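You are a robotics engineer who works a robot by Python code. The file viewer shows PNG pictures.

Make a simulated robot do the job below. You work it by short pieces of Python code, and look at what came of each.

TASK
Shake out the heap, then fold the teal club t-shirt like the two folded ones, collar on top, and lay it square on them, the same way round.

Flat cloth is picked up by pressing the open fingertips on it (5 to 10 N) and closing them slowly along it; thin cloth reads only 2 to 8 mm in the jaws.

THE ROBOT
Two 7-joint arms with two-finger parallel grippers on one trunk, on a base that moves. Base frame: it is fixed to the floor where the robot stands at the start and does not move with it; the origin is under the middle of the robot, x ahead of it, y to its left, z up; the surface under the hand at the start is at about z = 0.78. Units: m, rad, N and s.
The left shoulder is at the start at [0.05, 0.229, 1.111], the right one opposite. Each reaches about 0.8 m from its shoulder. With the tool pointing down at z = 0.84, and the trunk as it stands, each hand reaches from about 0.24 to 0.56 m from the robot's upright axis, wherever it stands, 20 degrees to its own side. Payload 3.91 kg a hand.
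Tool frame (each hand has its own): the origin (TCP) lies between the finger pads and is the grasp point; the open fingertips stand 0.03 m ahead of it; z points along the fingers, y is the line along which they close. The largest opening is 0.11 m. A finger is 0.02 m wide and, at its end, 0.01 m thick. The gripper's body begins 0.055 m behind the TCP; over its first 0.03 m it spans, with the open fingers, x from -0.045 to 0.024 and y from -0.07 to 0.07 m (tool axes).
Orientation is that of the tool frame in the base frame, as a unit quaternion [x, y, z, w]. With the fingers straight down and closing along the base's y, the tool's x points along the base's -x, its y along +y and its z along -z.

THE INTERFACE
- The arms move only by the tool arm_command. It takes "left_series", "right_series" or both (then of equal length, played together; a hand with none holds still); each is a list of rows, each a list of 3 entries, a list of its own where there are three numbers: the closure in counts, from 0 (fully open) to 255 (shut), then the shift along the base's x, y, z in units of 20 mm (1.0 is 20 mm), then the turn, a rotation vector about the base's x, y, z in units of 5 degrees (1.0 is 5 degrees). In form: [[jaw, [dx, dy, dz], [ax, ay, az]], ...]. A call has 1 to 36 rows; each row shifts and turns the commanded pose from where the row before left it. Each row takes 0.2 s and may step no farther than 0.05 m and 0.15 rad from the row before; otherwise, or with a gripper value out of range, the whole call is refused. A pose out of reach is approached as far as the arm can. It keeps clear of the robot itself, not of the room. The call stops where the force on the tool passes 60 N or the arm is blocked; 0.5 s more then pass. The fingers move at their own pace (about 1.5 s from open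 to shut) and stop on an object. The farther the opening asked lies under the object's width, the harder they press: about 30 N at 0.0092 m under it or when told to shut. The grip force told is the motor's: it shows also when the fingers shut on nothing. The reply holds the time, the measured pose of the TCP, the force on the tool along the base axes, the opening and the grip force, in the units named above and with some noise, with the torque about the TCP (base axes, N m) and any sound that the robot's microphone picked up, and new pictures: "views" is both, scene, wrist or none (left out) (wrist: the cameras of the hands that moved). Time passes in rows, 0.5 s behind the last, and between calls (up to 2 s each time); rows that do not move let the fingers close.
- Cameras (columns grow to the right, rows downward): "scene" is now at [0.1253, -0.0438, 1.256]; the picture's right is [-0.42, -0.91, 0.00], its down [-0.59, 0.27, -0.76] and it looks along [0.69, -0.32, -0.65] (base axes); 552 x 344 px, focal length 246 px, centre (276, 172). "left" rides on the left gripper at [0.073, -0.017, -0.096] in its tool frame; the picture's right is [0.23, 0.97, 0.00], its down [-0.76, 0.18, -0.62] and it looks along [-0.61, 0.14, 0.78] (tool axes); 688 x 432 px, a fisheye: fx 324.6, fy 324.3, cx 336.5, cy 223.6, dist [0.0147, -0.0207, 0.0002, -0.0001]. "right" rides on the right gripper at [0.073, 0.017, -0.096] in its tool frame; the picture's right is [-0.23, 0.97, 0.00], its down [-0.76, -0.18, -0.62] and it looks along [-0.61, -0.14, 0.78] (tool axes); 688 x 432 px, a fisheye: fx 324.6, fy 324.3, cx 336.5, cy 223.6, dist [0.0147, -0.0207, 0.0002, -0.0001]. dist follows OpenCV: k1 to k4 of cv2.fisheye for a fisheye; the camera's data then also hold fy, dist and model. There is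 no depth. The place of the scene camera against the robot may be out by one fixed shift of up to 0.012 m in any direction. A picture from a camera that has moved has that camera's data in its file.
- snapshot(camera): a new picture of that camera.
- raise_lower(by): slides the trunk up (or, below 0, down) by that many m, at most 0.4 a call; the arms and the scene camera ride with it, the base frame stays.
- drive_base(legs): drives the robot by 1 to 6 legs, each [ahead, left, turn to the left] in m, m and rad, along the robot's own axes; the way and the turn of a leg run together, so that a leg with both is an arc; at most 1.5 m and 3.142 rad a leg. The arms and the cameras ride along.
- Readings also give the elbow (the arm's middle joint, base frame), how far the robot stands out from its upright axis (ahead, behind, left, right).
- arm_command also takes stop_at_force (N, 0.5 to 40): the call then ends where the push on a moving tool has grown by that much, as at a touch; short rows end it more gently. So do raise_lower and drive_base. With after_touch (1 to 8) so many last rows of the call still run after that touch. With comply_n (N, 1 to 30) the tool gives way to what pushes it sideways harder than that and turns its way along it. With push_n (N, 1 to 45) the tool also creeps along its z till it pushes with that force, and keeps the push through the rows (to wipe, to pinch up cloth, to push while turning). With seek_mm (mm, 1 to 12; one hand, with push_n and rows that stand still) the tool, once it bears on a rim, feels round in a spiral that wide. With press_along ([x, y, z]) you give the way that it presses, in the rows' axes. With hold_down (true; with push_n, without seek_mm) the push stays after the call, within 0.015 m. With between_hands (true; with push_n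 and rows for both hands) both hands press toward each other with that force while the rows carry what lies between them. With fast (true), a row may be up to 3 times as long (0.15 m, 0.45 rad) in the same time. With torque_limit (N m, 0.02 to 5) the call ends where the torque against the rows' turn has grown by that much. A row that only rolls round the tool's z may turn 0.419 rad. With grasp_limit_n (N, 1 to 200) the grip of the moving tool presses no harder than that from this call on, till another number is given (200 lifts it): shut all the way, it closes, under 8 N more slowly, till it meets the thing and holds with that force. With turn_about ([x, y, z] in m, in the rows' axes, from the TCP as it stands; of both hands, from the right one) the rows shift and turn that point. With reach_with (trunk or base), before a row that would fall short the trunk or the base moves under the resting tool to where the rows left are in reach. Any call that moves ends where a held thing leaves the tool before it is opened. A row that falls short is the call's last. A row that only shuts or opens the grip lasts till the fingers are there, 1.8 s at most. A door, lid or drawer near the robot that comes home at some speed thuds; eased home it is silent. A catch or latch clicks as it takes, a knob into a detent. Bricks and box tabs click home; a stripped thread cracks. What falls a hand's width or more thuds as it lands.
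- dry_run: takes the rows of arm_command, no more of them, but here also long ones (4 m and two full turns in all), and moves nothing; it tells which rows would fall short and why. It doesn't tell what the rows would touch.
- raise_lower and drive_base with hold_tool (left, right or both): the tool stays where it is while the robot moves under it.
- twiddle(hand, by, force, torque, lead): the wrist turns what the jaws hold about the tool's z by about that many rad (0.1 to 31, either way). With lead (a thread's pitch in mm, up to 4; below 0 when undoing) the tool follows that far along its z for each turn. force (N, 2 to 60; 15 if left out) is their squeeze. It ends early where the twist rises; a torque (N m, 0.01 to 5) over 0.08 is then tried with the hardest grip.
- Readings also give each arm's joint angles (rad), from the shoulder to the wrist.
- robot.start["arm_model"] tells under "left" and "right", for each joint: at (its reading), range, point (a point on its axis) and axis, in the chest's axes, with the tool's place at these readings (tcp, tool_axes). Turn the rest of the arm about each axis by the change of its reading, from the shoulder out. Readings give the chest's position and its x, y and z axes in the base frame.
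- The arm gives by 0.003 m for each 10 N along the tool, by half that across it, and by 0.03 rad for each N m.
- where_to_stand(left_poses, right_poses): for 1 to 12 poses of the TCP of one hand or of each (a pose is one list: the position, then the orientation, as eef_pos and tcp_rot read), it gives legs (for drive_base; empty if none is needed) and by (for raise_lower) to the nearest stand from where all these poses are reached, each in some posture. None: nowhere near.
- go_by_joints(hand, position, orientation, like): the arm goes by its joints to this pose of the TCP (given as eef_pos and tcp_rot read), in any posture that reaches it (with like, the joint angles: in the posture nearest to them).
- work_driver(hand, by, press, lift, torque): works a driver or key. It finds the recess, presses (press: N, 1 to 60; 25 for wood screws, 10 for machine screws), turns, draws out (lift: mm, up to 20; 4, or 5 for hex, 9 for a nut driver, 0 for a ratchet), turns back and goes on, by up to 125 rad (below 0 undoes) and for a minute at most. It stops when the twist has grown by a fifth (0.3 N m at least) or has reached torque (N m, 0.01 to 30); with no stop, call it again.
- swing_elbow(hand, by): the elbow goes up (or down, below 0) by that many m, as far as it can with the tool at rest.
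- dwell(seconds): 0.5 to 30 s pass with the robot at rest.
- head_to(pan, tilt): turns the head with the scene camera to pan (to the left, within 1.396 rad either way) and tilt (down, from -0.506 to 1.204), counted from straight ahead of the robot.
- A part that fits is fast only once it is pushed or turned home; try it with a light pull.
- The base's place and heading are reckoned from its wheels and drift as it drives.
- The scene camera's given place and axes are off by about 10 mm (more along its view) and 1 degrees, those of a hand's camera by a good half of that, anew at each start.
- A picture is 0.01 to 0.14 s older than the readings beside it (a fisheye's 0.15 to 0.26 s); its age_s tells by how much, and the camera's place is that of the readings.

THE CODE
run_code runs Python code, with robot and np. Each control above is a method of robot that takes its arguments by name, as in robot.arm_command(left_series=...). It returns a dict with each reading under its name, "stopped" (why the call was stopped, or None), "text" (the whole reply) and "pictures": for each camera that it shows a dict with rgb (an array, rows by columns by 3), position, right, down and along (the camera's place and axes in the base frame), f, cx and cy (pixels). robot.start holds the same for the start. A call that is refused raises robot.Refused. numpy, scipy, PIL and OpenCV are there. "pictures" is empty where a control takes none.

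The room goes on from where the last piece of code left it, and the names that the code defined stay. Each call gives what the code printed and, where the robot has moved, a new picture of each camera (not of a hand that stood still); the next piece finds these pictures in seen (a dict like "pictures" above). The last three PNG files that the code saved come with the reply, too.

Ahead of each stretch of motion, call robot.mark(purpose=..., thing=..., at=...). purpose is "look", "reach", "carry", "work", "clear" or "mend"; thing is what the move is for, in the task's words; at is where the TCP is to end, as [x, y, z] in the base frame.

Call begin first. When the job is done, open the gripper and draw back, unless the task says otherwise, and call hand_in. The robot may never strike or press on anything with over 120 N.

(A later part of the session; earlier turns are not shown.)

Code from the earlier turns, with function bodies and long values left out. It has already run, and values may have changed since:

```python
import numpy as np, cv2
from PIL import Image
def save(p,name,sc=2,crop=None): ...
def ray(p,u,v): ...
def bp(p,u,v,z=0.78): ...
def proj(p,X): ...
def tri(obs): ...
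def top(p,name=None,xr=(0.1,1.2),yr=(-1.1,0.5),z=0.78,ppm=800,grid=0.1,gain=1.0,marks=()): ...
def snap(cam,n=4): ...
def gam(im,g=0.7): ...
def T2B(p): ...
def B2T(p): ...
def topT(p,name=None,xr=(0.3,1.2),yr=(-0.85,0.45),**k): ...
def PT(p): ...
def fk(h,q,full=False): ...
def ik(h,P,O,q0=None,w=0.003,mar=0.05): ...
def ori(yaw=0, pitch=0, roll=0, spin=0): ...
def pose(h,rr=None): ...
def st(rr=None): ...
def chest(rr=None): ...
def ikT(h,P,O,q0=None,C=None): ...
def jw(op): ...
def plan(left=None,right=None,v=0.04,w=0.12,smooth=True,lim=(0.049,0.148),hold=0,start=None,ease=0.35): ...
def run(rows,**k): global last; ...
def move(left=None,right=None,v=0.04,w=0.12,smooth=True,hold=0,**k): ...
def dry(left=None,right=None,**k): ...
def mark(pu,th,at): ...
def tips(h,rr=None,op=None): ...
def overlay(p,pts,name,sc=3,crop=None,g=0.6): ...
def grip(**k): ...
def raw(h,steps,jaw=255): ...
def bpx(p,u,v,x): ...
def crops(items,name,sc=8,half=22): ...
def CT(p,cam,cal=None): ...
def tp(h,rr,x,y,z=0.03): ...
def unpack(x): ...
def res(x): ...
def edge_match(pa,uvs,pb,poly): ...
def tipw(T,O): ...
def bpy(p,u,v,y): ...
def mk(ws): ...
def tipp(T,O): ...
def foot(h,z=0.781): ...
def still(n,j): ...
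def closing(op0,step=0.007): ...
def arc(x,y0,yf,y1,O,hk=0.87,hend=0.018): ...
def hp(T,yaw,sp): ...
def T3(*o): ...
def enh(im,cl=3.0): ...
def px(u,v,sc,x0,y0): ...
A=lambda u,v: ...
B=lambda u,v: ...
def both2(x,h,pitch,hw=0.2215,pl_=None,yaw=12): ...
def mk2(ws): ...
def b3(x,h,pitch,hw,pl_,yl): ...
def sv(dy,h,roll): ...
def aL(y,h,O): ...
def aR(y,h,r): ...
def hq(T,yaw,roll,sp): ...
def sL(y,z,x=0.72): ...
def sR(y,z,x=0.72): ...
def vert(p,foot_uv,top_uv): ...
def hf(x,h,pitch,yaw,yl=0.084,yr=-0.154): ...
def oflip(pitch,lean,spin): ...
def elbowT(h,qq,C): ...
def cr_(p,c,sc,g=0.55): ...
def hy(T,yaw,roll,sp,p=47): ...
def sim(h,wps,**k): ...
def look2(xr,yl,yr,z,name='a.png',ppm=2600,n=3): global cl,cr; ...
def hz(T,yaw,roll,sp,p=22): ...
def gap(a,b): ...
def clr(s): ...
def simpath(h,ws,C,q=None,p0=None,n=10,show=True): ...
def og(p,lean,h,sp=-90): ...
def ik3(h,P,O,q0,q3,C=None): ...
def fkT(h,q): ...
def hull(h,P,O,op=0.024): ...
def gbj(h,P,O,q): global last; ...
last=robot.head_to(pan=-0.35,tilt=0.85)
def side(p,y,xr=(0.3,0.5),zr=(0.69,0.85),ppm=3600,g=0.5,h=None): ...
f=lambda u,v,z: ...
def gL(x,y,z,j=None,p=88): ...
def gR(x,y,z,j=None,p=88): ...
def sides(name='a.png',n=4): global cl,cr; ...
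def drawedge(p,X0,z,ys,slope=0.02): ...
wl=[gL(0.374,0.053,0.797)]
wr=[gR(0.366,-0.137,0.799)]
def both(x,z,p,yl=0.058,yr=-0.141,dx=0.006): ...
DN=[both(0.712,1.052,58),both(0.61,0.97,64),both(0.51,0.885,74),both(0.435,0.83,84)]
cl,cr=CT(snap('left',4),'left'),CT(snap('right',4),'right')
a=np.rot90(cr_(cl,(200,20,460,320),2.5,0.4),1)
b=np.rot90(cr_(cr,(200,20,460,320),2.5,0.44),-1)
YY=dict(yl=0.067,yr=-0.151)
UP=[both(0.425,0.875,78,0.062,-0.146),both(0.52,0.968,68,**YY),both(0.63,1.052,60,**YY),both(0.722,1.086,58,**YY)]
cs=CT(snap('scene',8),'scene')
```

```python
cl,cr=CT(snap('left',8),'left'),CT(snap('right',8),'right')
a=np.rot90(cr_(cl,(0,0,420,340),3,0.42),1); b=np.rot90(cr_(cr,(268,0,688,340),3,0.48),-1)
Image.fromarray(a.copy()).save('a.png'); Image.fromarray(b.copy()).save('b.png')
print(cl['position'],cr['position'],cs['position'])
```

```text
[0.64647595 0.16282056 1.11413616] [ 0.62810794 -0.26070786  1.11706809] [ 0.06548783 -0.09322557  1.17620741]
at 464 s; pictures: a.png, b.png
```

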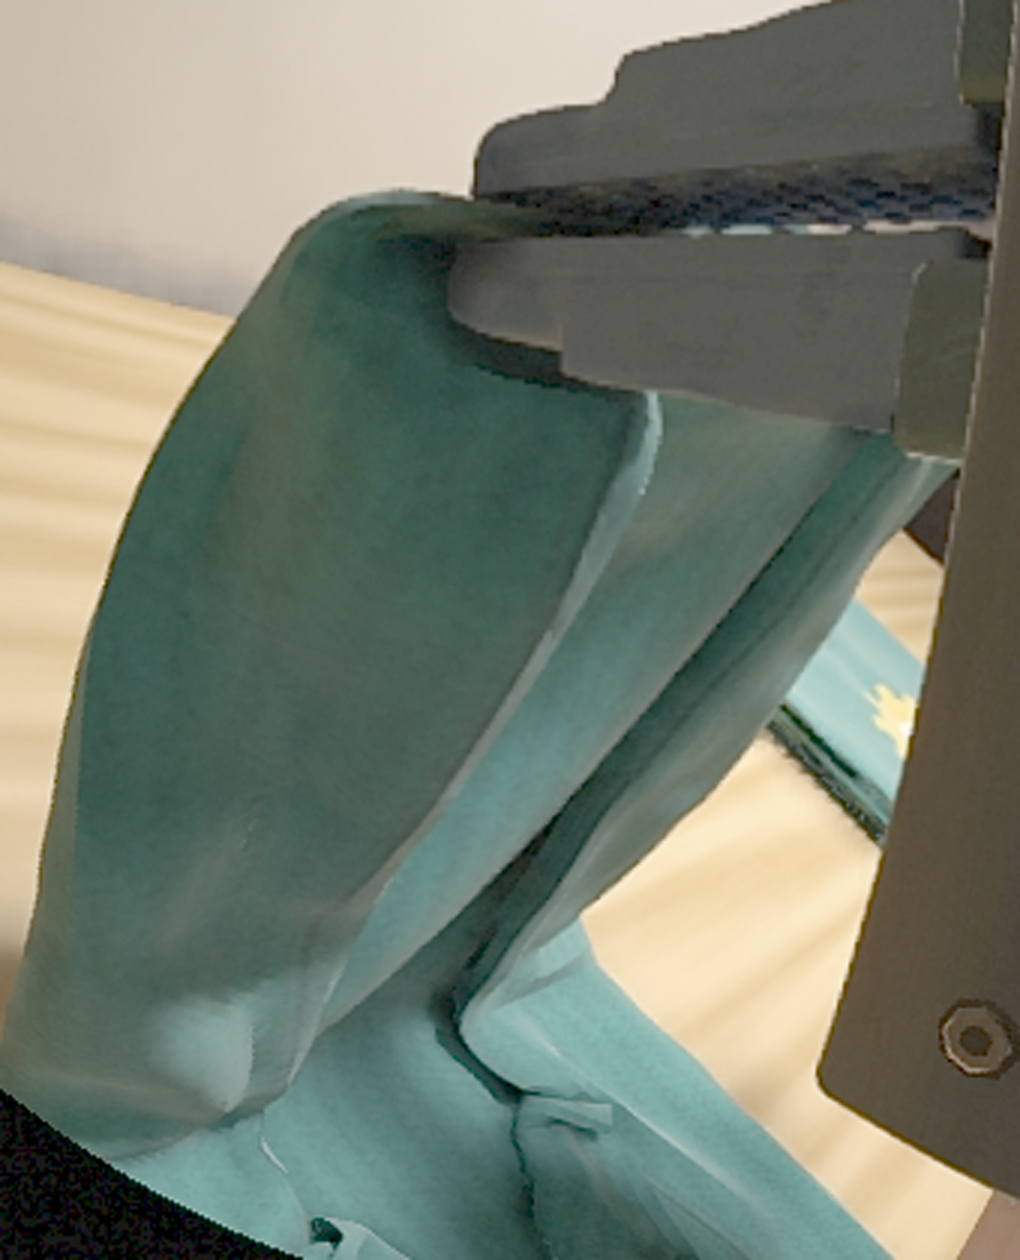

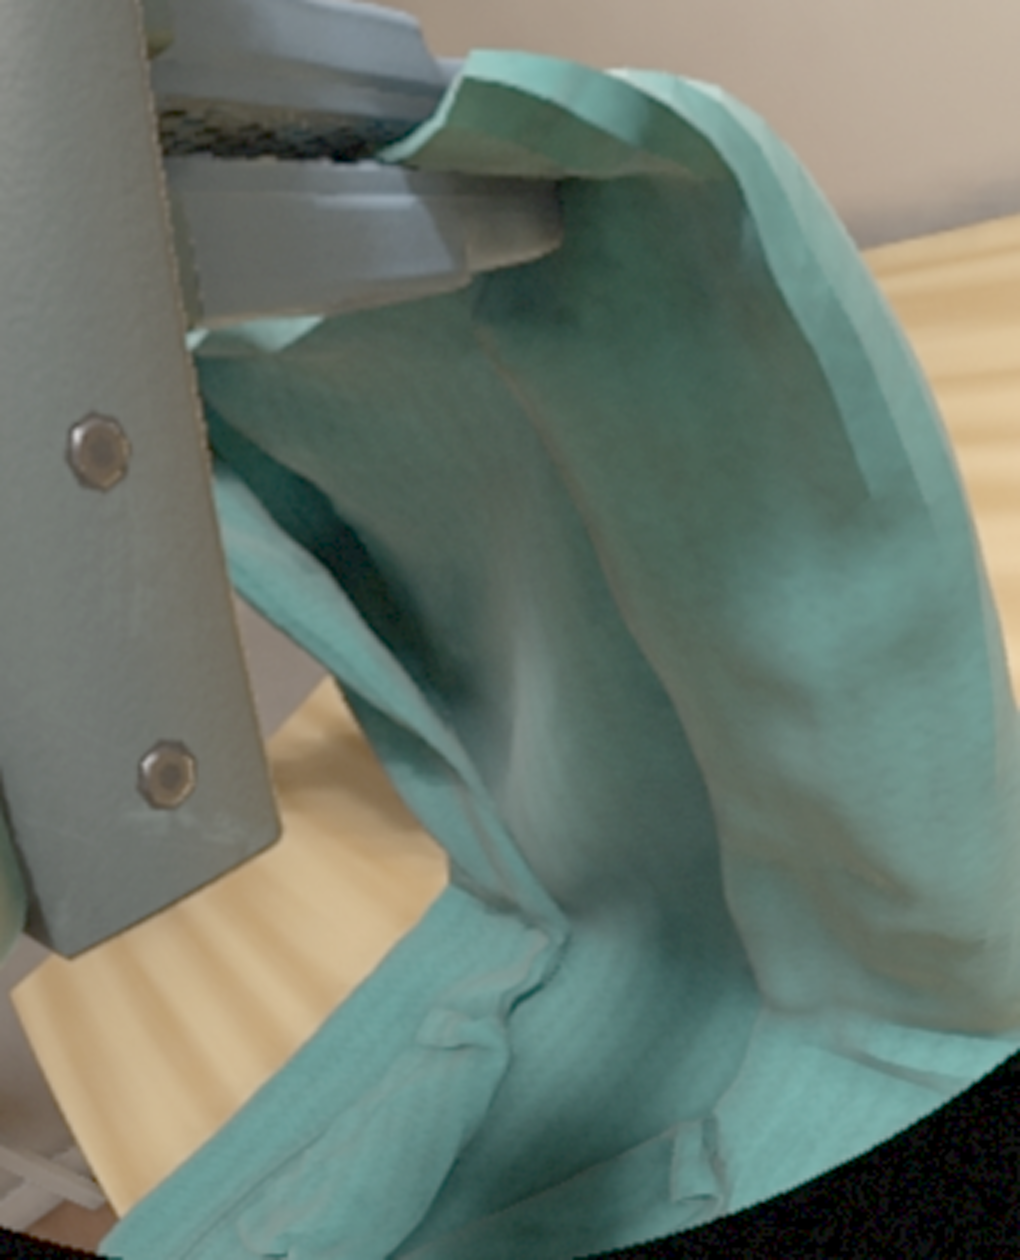

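```python
DN=[both(0.722,1.052,58,**YY),both(0.675,1.015,60,**YY),both(0.595,0.95,65,**YY),both(0.51,0.88,74,**YY),both(0.447,0.835,82,**YY)]
mark('work','teal club t-shirt (fold in half)',both(0.425,0.815,85,**YY)[0][0])
dry([w[0] for w in DN],[w[1] for w in DN],v=0.025)
move(left=[w[0] for w in DN],right=[w[1] for w in DN],v=0.025,hold=1); st()
cs=CT(snap('scene',8),'scene'); Image.fromarray(cr_(cs,(70,70,330,260),5,0.55)).save('s.png')
top(dict(cs,rgb=gam(cs['rgb'],0.6)),'t.png',xr=(0.3,0.8),yr=(-0.3,0.2),z=0.798,ppm=1500,grid=0.05)
sides()
```

```text
16 rows
every row is in reach
t 467.5 stopped None chest [-0.046 -0.044  1.044]
left [0.4212 0.0774 0.8397] z [ 0.93 -0.35 -0.13] y [0.14 0.   0.99] F [-0.8 -0.1 -0.4] open 0.0044 grip 30.0 q [ 0.97  0.97 -1.62  2.25 -0.58 -1.    0.2 ] elb [0.17 0.43 0.93]
right [ 0.4153 -0.1606  0.8386] z [ 0.93  0.34 -0.13] y [-0.14 -0.   -0.99] F [ 0.   0.6 -0.3] open 0.0042 grip 29.9 q [ 0.98  0.92 -1.63  2.24 -0.58 -1.    0.18] elb [ 0.17 -0.51  0.93]
at 468 s; pictures: scene, right, left, s.png, t.png, a.png
```

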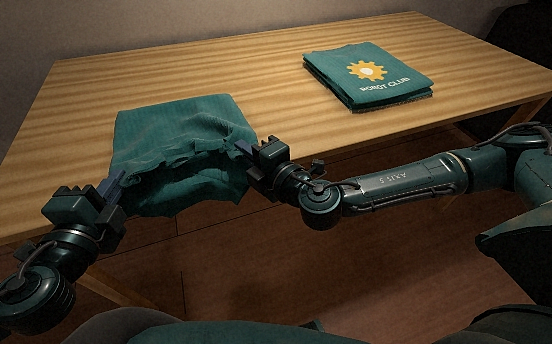

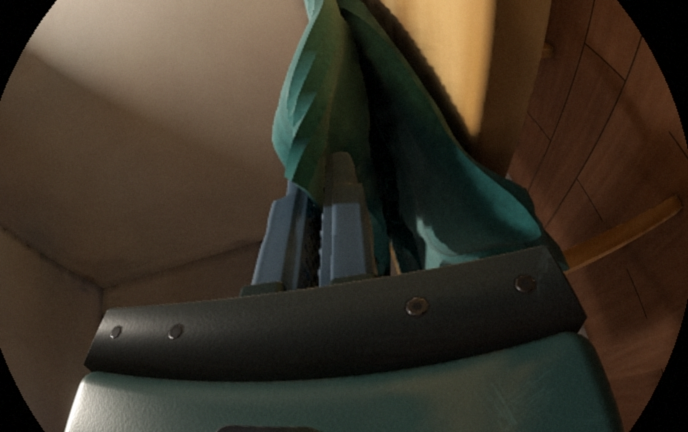

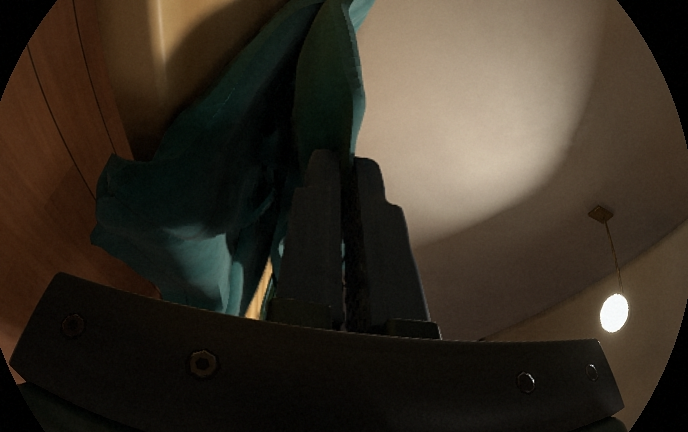

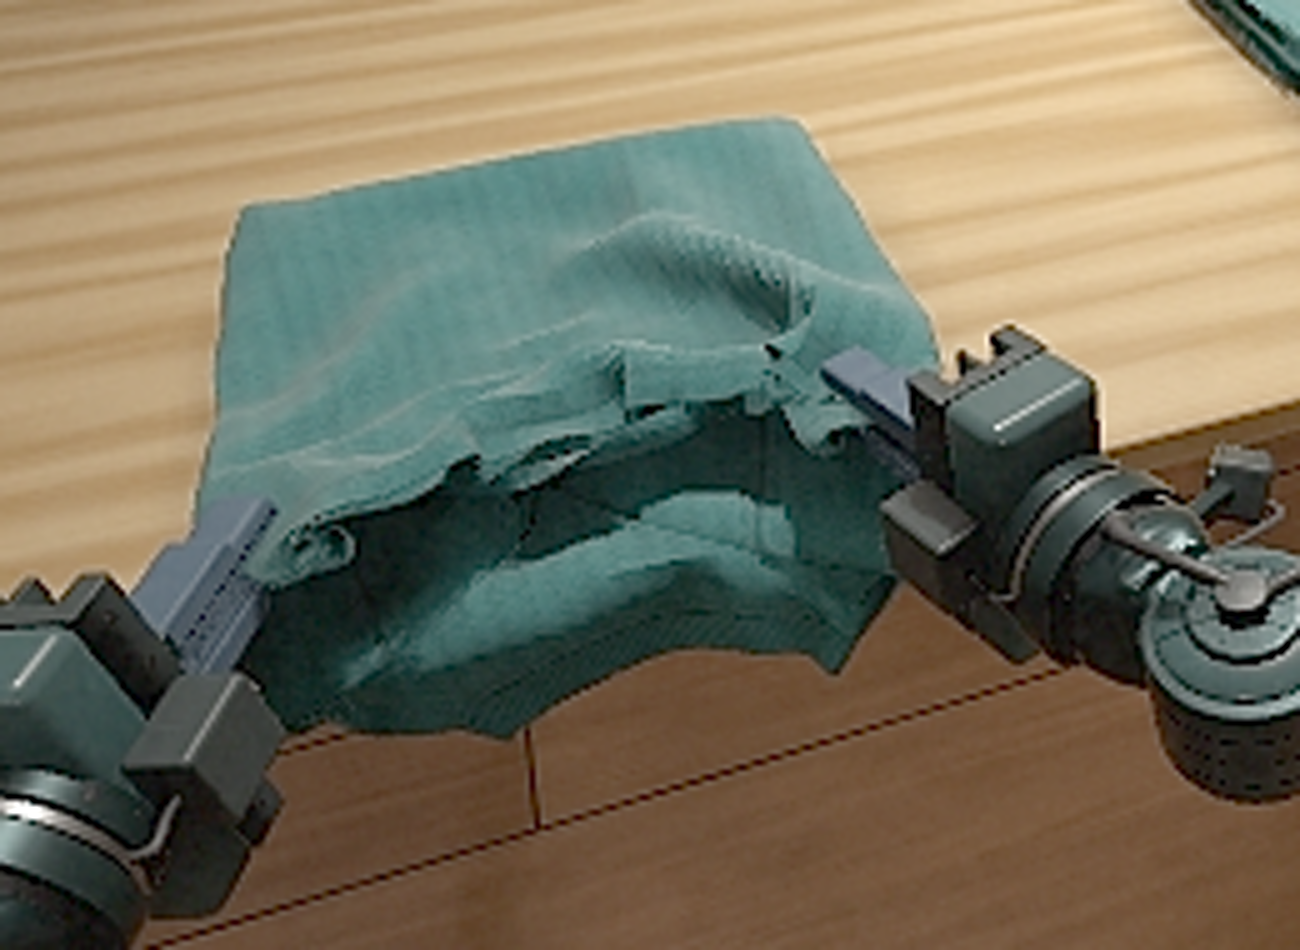

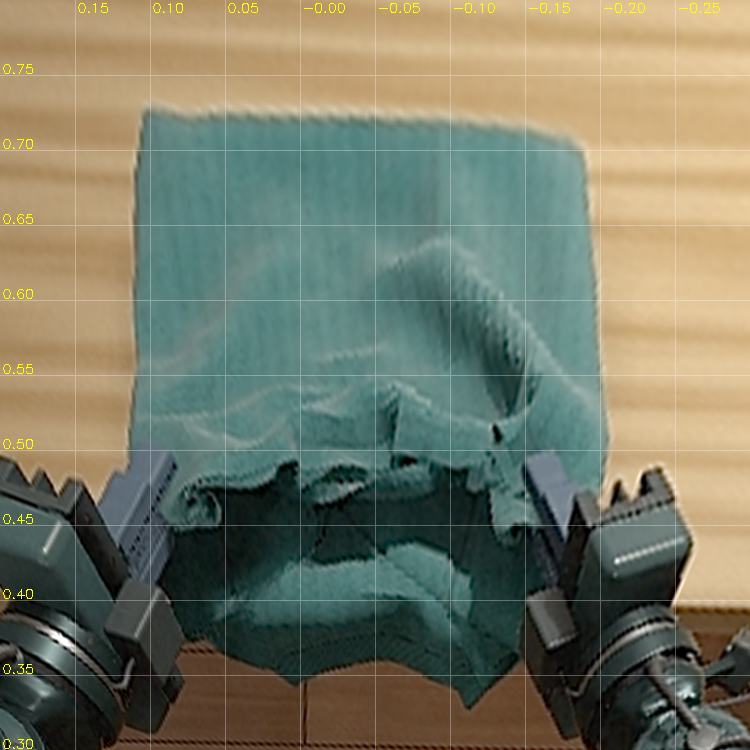

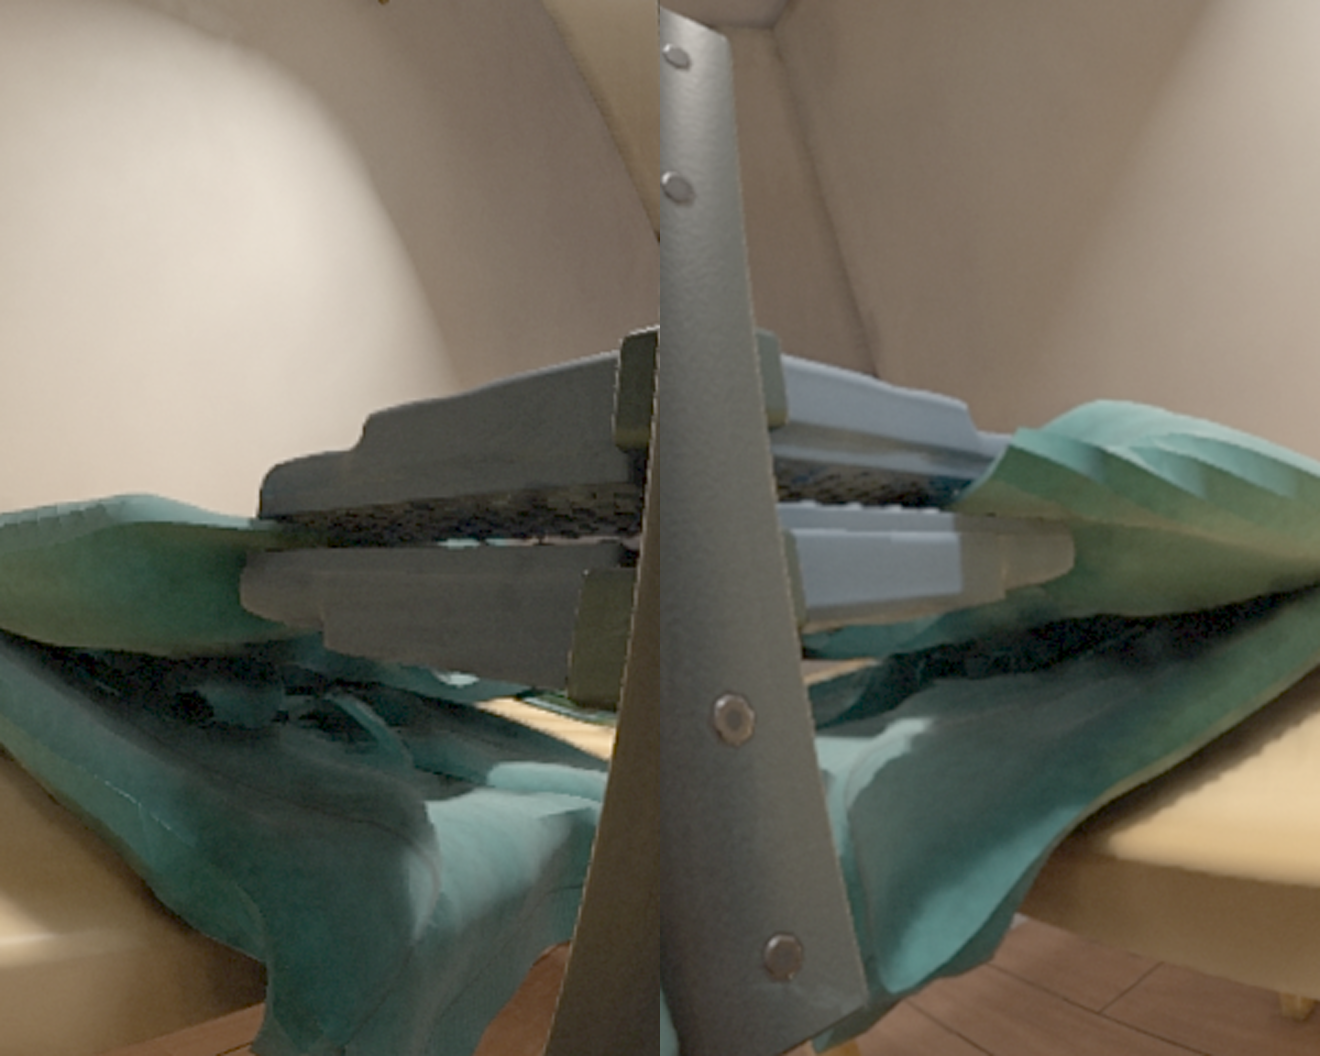

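```python
wl=[gL(0.420,0.071,0.819,p=85)]; wr=[gR(0.406,-0.155,0.819,p=85)]
move(left=wl,right=wr,v=0.01,hold=1); st()
cs=CT(snap('scene',8),'scene'); t0=top(dict(cs,rgb=gam(cs['rgb'],0.6)),None,xr=(0.3,0.8),yr=(-0.27,0.18),z=0.80,ppm=1500,grid=0.05)
Image.fromarray(t0).save('t.png'); Image.fromarray(cr_(cs,(70,70,330,260),5,0.55)).save('s.png')
```

```text
t 469.2 stopped None chest [-0.046 -0.044  1.044]
left [0.3925 0.0812 0.8214] z [ 0.94 -0.34 -0.08] y [0.09 0.   1.  ] F [-1.  -0.3 -0.5] open 0.0044 grip 30.2 q [ 0.86  0.98 -1.65  2.26 -0.79 -1.05  0.25] elb [0.15 0.43 0.92]
right [ 0.3785 -0.1651  0.8217] z [ 0.93  0.35 -0.08] y [-0.09 -0.   -1.  ] F [ 0.7  0.8 -0.3] open 0.0042 grip 30.1 q [ 0.86  0.95 -1.67  2.28 -0.79 -1.06  0.22] elb [ 0.14 -0.52  0.91]
at 469 s; pictures: scene, right, left, t.png, s.png
```

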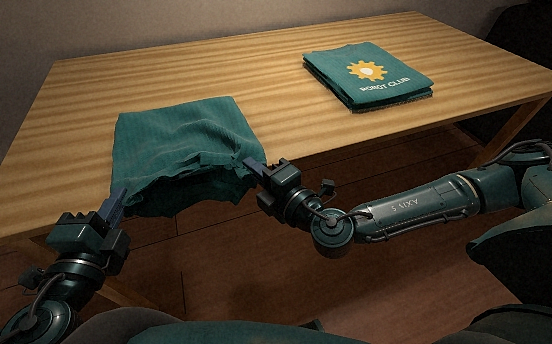

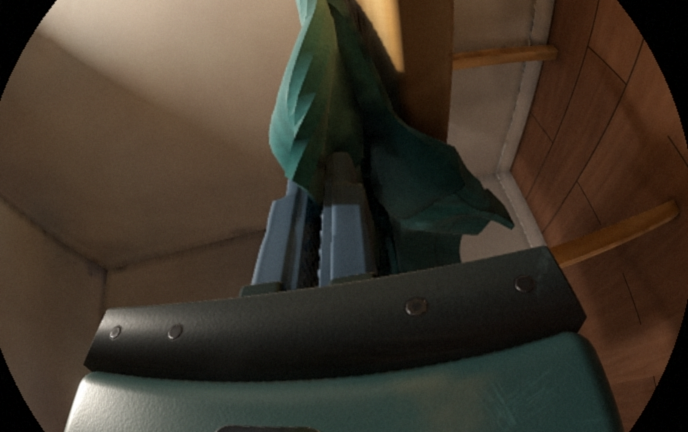

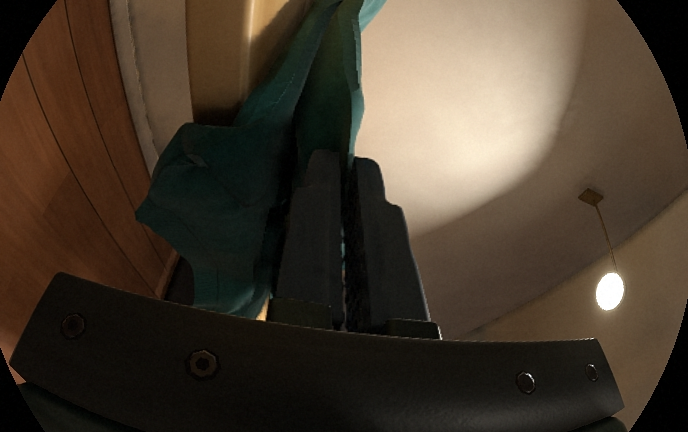

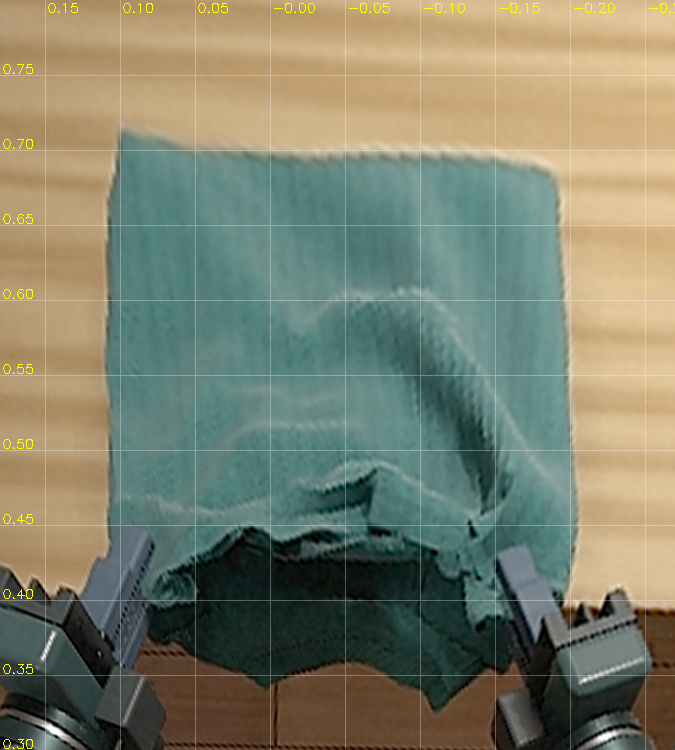

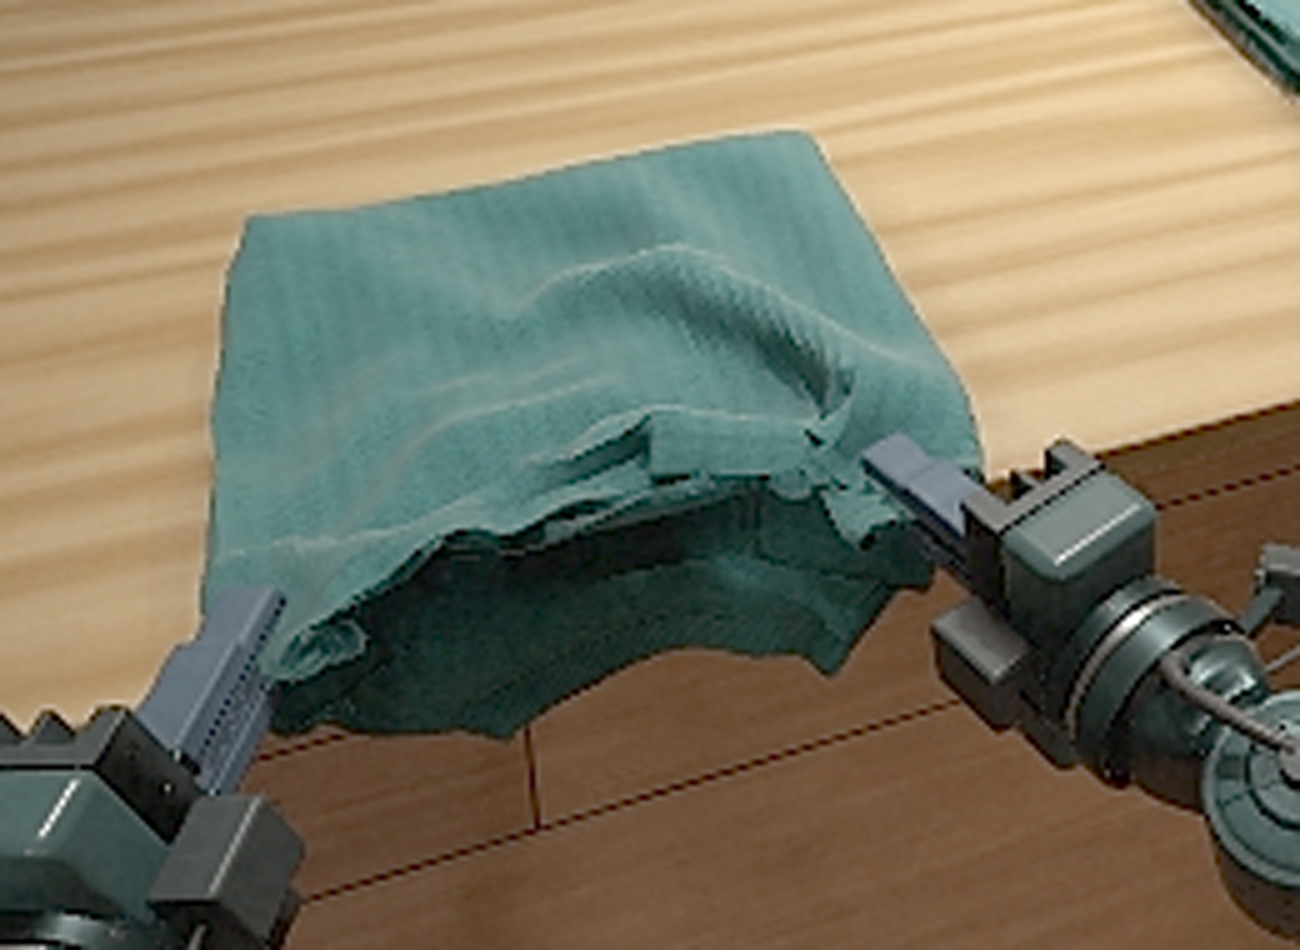

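```python
move(left=[gL(0.410,0.071,0.815,p=86)],right=[gR(0.398,-0.155,0.815,p=86)],v=0.008)
mark('clear','teal club t-shirt',gL(0.35,0.085,0.80)[0])
grip(left=jw(0.022),right=jw(0.022))
move(left=[gL(0.375,0.080,0.808),gL(0.345,0.088,0.795,0)],right=[gR(0.362,-0.164,0.808),gR(0.33,-0.174,0.795,0)],v=0.012)
mark('reach','folded teal club t-shirt (open end, both corners)',gL(0.416,0.064,0.783)[0])
move(left=[gL(0.345,0.088,0.772)],right=[gR(0.33,-0.174,0.772)],v=0.008,hold=1); st()
cl,cr=CT(snap('left',6),'left'),CT(snap('right',6),'right'); cs=CT(snap('scene',8),'scene')
a=np.rot90(cr_(cl,(170,0,430,300),4,0.45),1); b=np.rot90(cr_(cr,(240,0,500,300),4,0.48),-1)
Image.fromarray(np.hstack([a,b]).copy()).resize((1920,832)).save('a.png')
Image.fromarray(cr_(cs,(70,70,330,260),5,0.55)).save('s.png')
Image.fromarray(top(dict(cs,rgb=gam(cs['rgb'],0.6)),None,xr=(0.3,0.8),yr=(-0.27,0.18),z=0.79,ppm=1500,grid=0.05)).save('t.png')
```

```text
t 473.8 stopped None chest [-0.046 -0.044  1.043]
left [0.3166 0.0987 0.773 ] z [ 0.94 -0.34 -0.04] y [ 0.04 -0.    1.  ] F [-1.3 -0.2 -0.2] open 0.1098 grip 0.0 q [ 0.64  1.03 -1.77  2.27 -1.18 -1.18  0.37] elb [0.11 0.44 0.9 ]
right [ 0.3022 -0.1844  0.7732] z [ 0.94  0.34 -0.03] y [-0.03  0.01 -1.  ] F [-0.   0.4 -0.1] open 0.11 grip 0.1 q [ 0.67  1.   -1.83  2.27 -1.2  -1.2   0.37] elb [ 0.11 -0.53  0.9 ]
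at 474 s; pictures: scene, right, left, a.png, s.png, t.png
```

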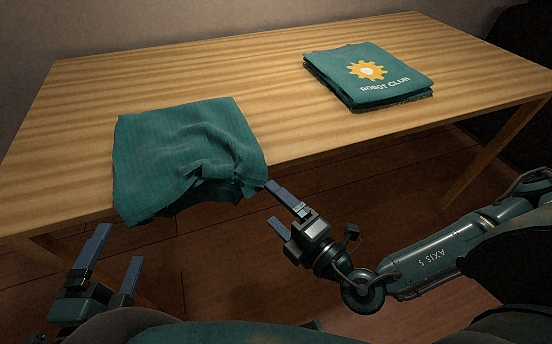

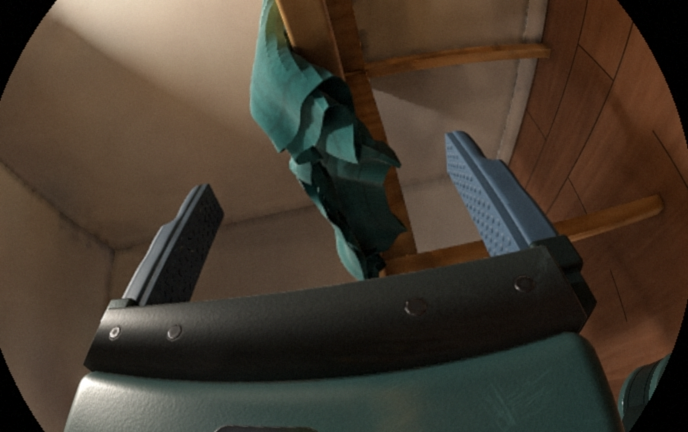

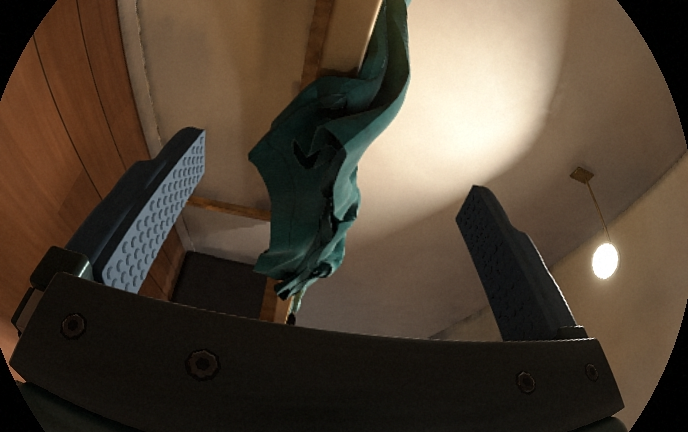

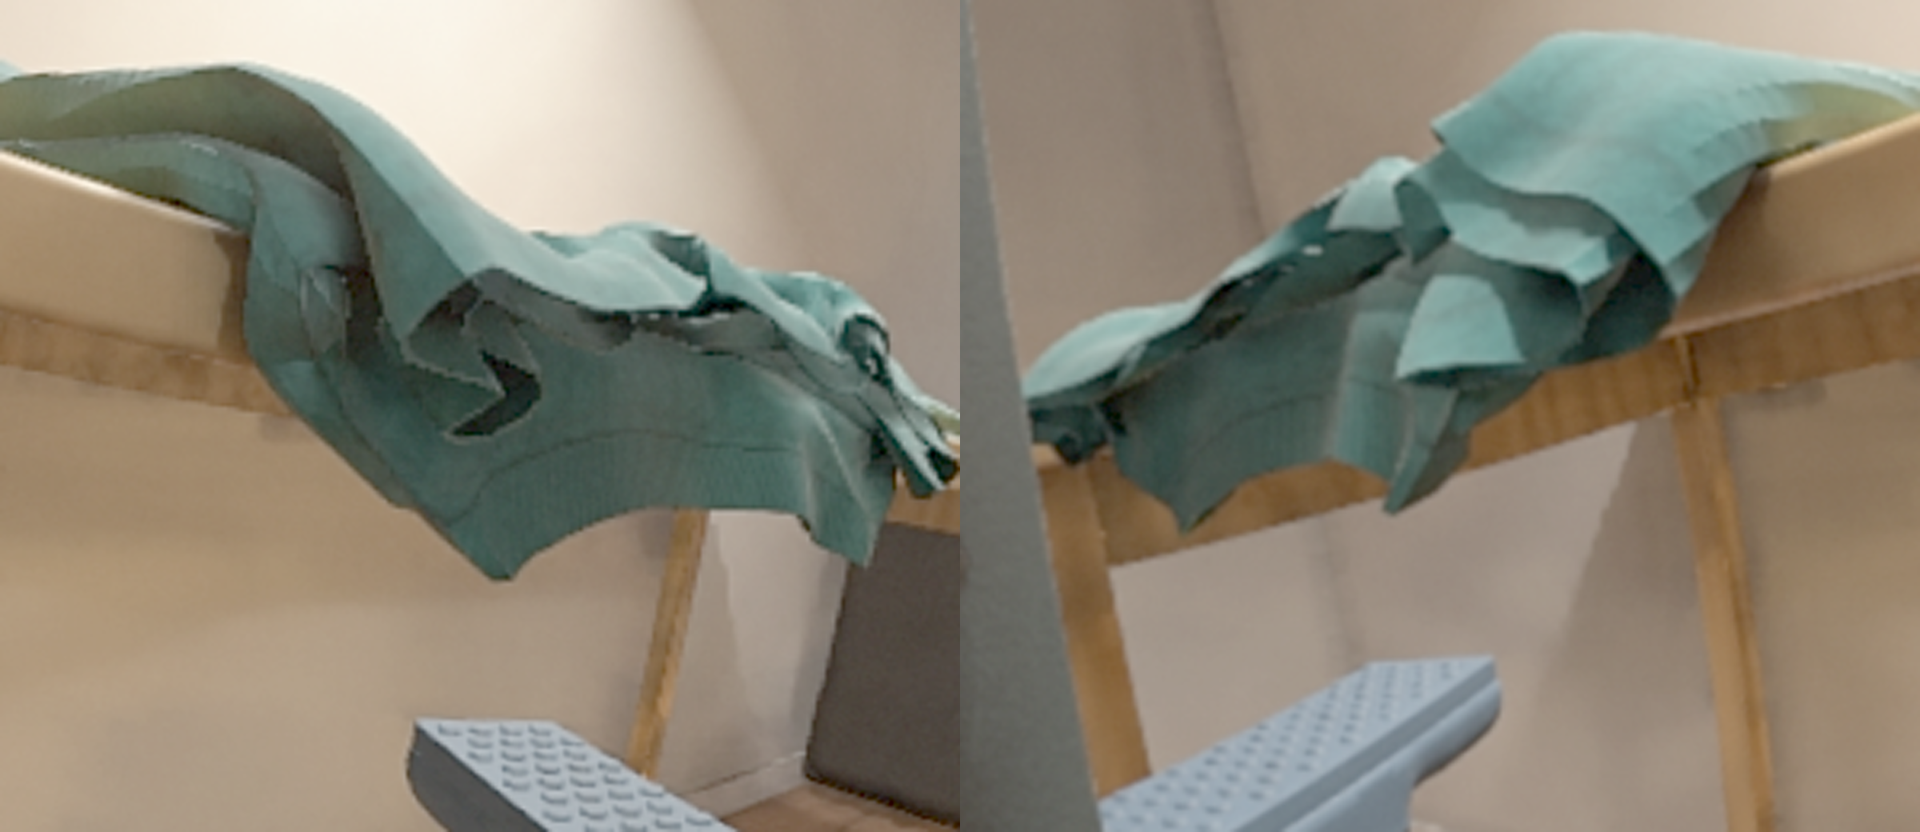

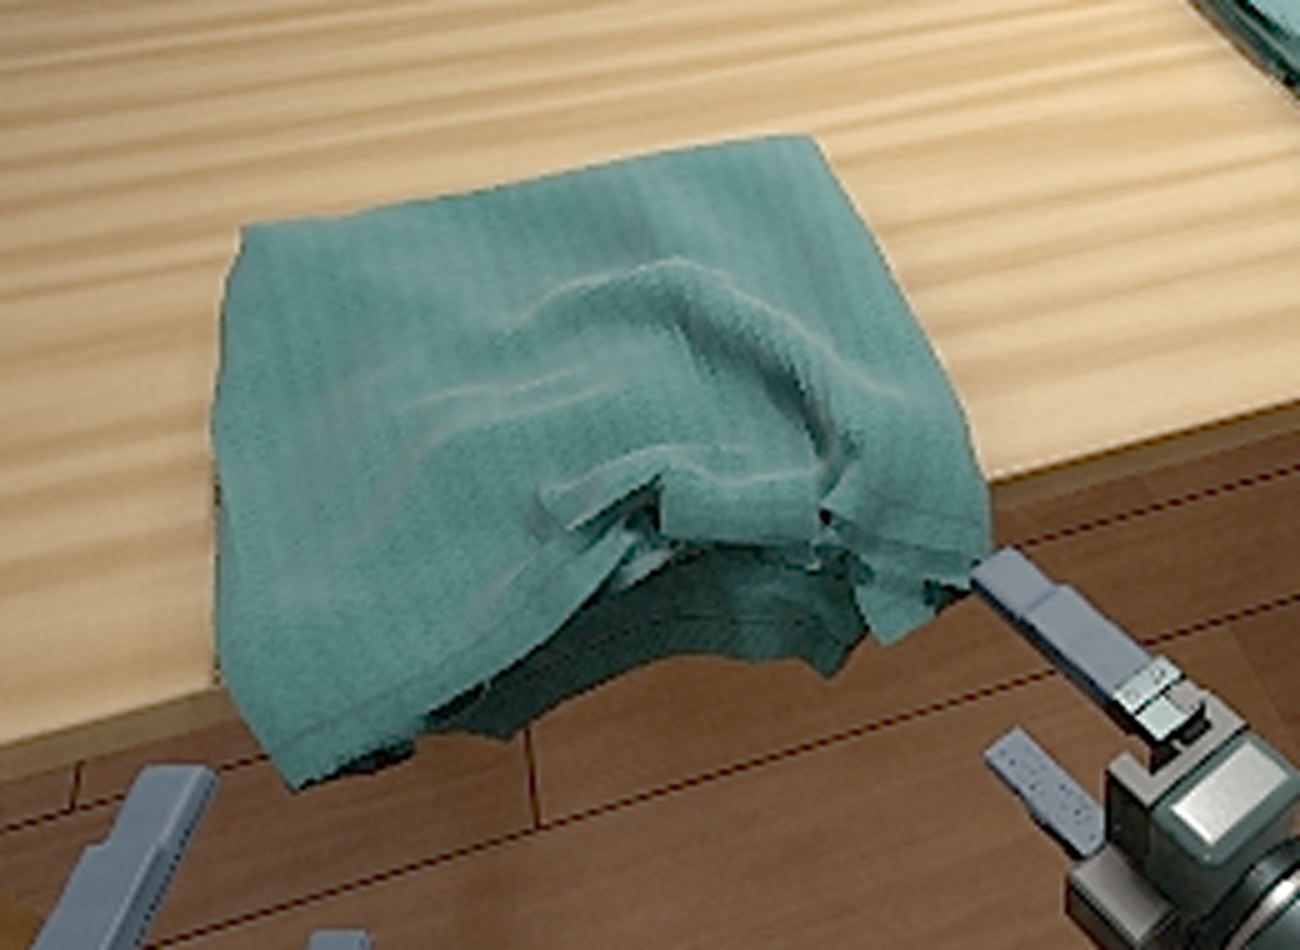

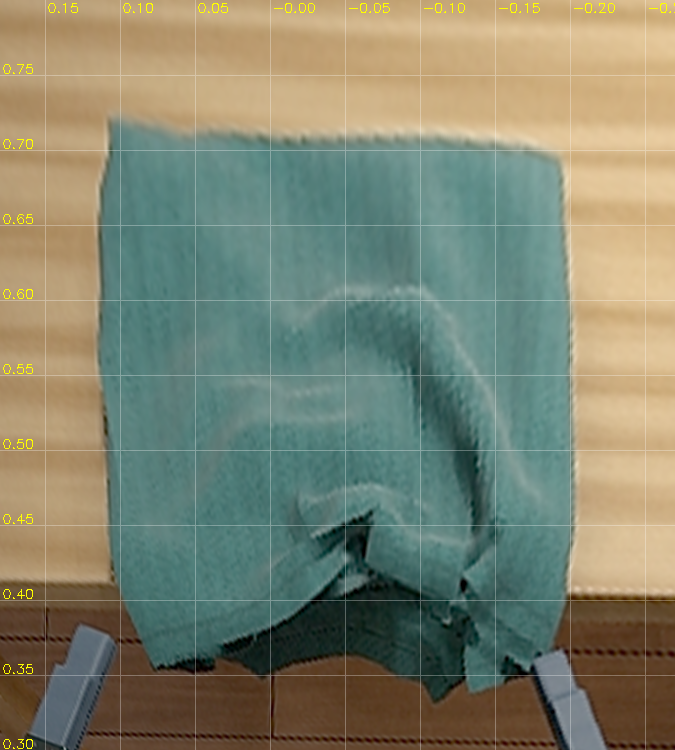

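```python
fl=lambda x,y:(cl,430-y/3.2-.5,x/3.2-.5); fr=lambda x,y:(cr,240+y/3.2-.5,300-(x-960)/3.2-.5); fs=lambda x,y:(cs,*px(x,y,5,70,70))
print('neckL',T3(fl(502,578),fr(1187,530),fs(510,740)))
print('neckR',T3(fl(866,565),fr(1392,512),fs(832,678)))
print('hemL',T3(fl(405,345),fs(297,790)))
print('hemR inner',T3(fr(1397,378),fs(888,645)))
def onX(o,X):
    p=o[0]; d=ray(p,np.array(o[1]),np.array(o[2])); return (p['position']+d*(X-p['position'][0])/d[0]).round(3)
for nm,o in(('shL corner',fl(252,360)),('shL mid',fl(330,440)),('shL',fl(395,503)),('shR corner',fr(1665,335)),('shR mid',fr(1560,365)),('shR',fr(1475,425))):
    print(nm,[onX(o,X) for X in (0.395,0.405,0.415)])
```

```text
neckL (array([0.401 , 0.0223, 0.722 ]), array([0.0032, 0.0053, 0.0029]))
neckR (array([ 0.3769, -0.1133,  0.728 ]), array([0.002 , 0.0028, 0.0025]))
hemL (array([0.3742, 0.0876, 0.7613]), array([0.0015, 0.0015]))
hemR inner (array([ 0.3628, -0.139 ,  0.7568]), array([0.0013, 0.0013]))
shL corner [array([0.395, 0.097, 0.753]), array([0.405, 0.091, 0.752]), array([0.415, 0.084, 0.752])]
shL mid [array([0.395, 0.079, 0.743]), array([0.405, 0.071, 0.742]), array([0.415, 0.063, 0.741])]
shL [array([0.395, 0.062, 0.734]), array([0.405, 0.053, 0.732]), array([0.415, 0.044, 0.73 ])]
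shR corner [array([ 0.395, -0.178,  0.754]), array([ 0.405, -0.172,  0.754]), array([ 0.415, -0.165,  0.754])]
shR mid [array([ 0.395, -0.152,  0.753]), array([ 0.405, -0.144,  0.753]), array([ 0.415, -0.136,  0.753])]
shR [array([ 0.395, -0.126,  0.745]), array([ 0.405, -0.116,  0.744]), array([ 0.415, -0.106,  0.744])]
at 474 s; pictures: none, as the robot has not moved
```

```python
wl=[gL(0.39,0.066,0.770),gL(0.437,0.048,0.770),gL(0.436,0.048,0.789),gL(0.424,0.050,0.796),gL(0.416,0.051,0.801)]
wr=[gR(0.375,-0.153,0.774),gR(0.417,-0.136,0.776),gR(0.416,-0.136,0.795),gR(0.409,-0.138,0.802),gR(0.404,-0.139,0.806)]
move(left=wl[:2],right=wr[:2],v=0.016)
move(left=wl[2:],right=wr[2:],v=0.005,smooth=False,stop_at_force=5); st()
sides('a.png')
```

```text
t 477.9 stopped None chest [-0.046 -0.044  1.044]
left [0.3883 0.0612 0.8022] z [ 0.94 -0.35 -0.03] y [ 0.03 -0.    1.  ] F [-1.  -0.2 -0.4] open 0.1098 grip 0.0 q [ 0.81  0.89 -1.68  2.18 -0.92 -1.1   0.28] elb [0.16 0.41 0.9 ]
right [ 0.3755 -0.1491  0.8077] z [ 0.94  0.34 -0.04] y [-0.04 -0.   -1.  ] F [-0.2  0.6 -0.2] open 0.11 grip 0.1 q [ 0.82  0.87 -1.69  2.22 -0.9  -1.11  0.24] elb [ 0.15 -0.5   0.9 ]
at 478 s; pictures: scene, right, left, a.png
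```

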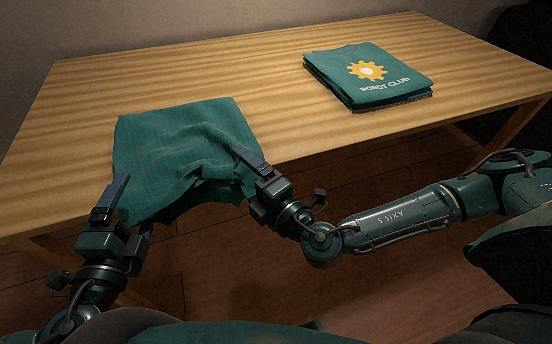

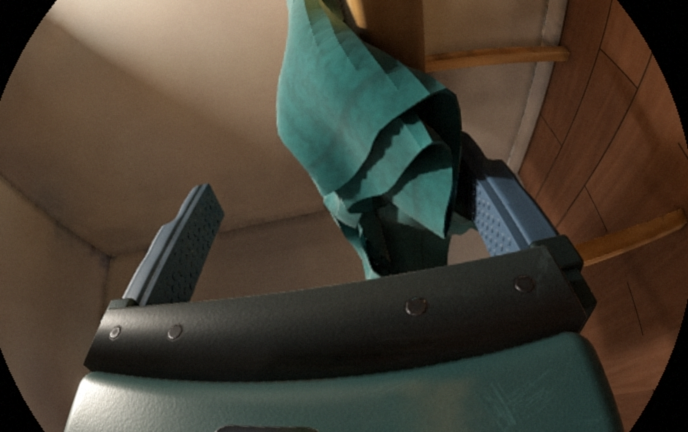

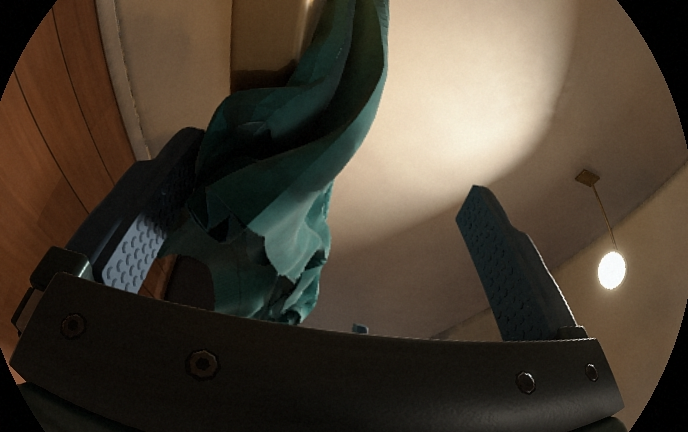

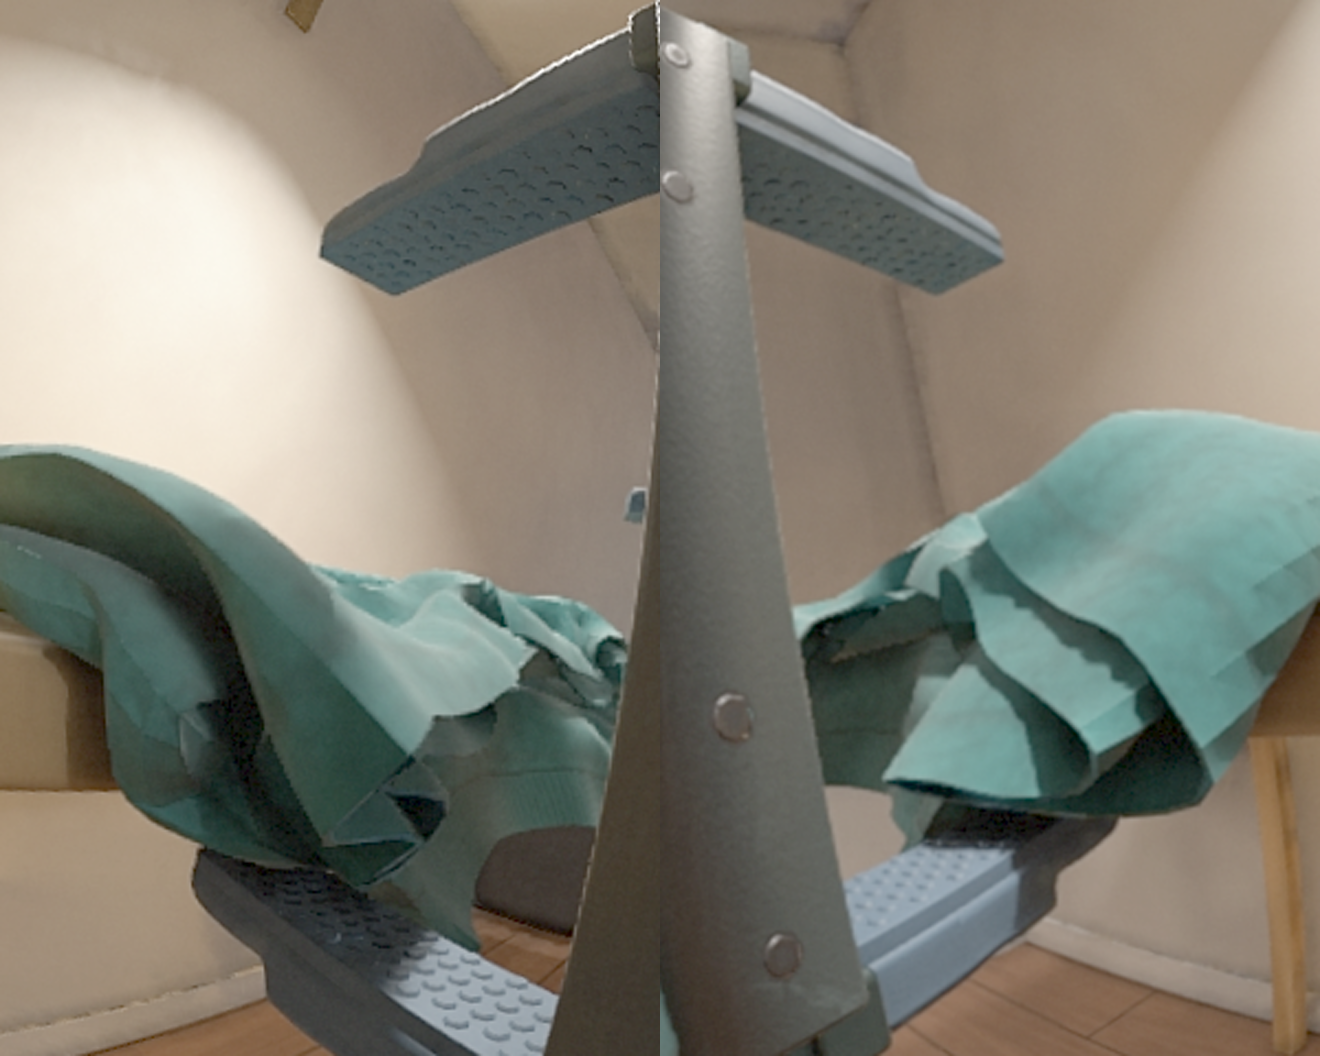

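```python
move(left=[gL(0.417,0.051,0.800,jw(0.04))],right=[gR(0.406,-0.139,0.803,jw(0.04))],v=0.002,hold=5); st()
cl,cr=CT(snap('left',8),'left'),CT(snap('right',8),'right')
a=np.rot90(cr_(cl,(190,20,430,300),4,0.4),1); b=np.rot90(cr_(cr,(230,20,470,300),4,0.44),-1)
Image.fromarray(a.copy()).save('a.png'); Image.fromarray(b.copy()).save('b.png')
cs=CT(snap('scene',8),'scene'); Image.fromarray(cr_(cs,(70,100,310,280),5,0.55)).save('s.png')
```

```text
t 479.7 stopped None chest [-0.046 -0.044  1.044]
left [0.3887 0.062  0.8006] z [ 0.94 -0.34 -0.03] y [0.04 0.   1.  ] F [-1.4 -0.5 -0.2] open 0.0403 grip 0.0 q [ 0.8   0.89 -1.67  2.18 -0.91 -1.1   0.28] elb [0.16 0.41 0.9 ]
right [ 0.3774 -0.1493  0.8035] z [ 0.94  0.34 -0.03] y [-0.03  0.   -1.  ] F [ 0.   0.6 -0.1] open 0.0407 grip 0.5 q [ 0.81  0.86 -1.69  2.2  -0.92 -1.12  0.26] elb [ 0.15 -0.5   0.89]
at 480 s; pictures: scene, right, left, a.png, b.png, s.png
```

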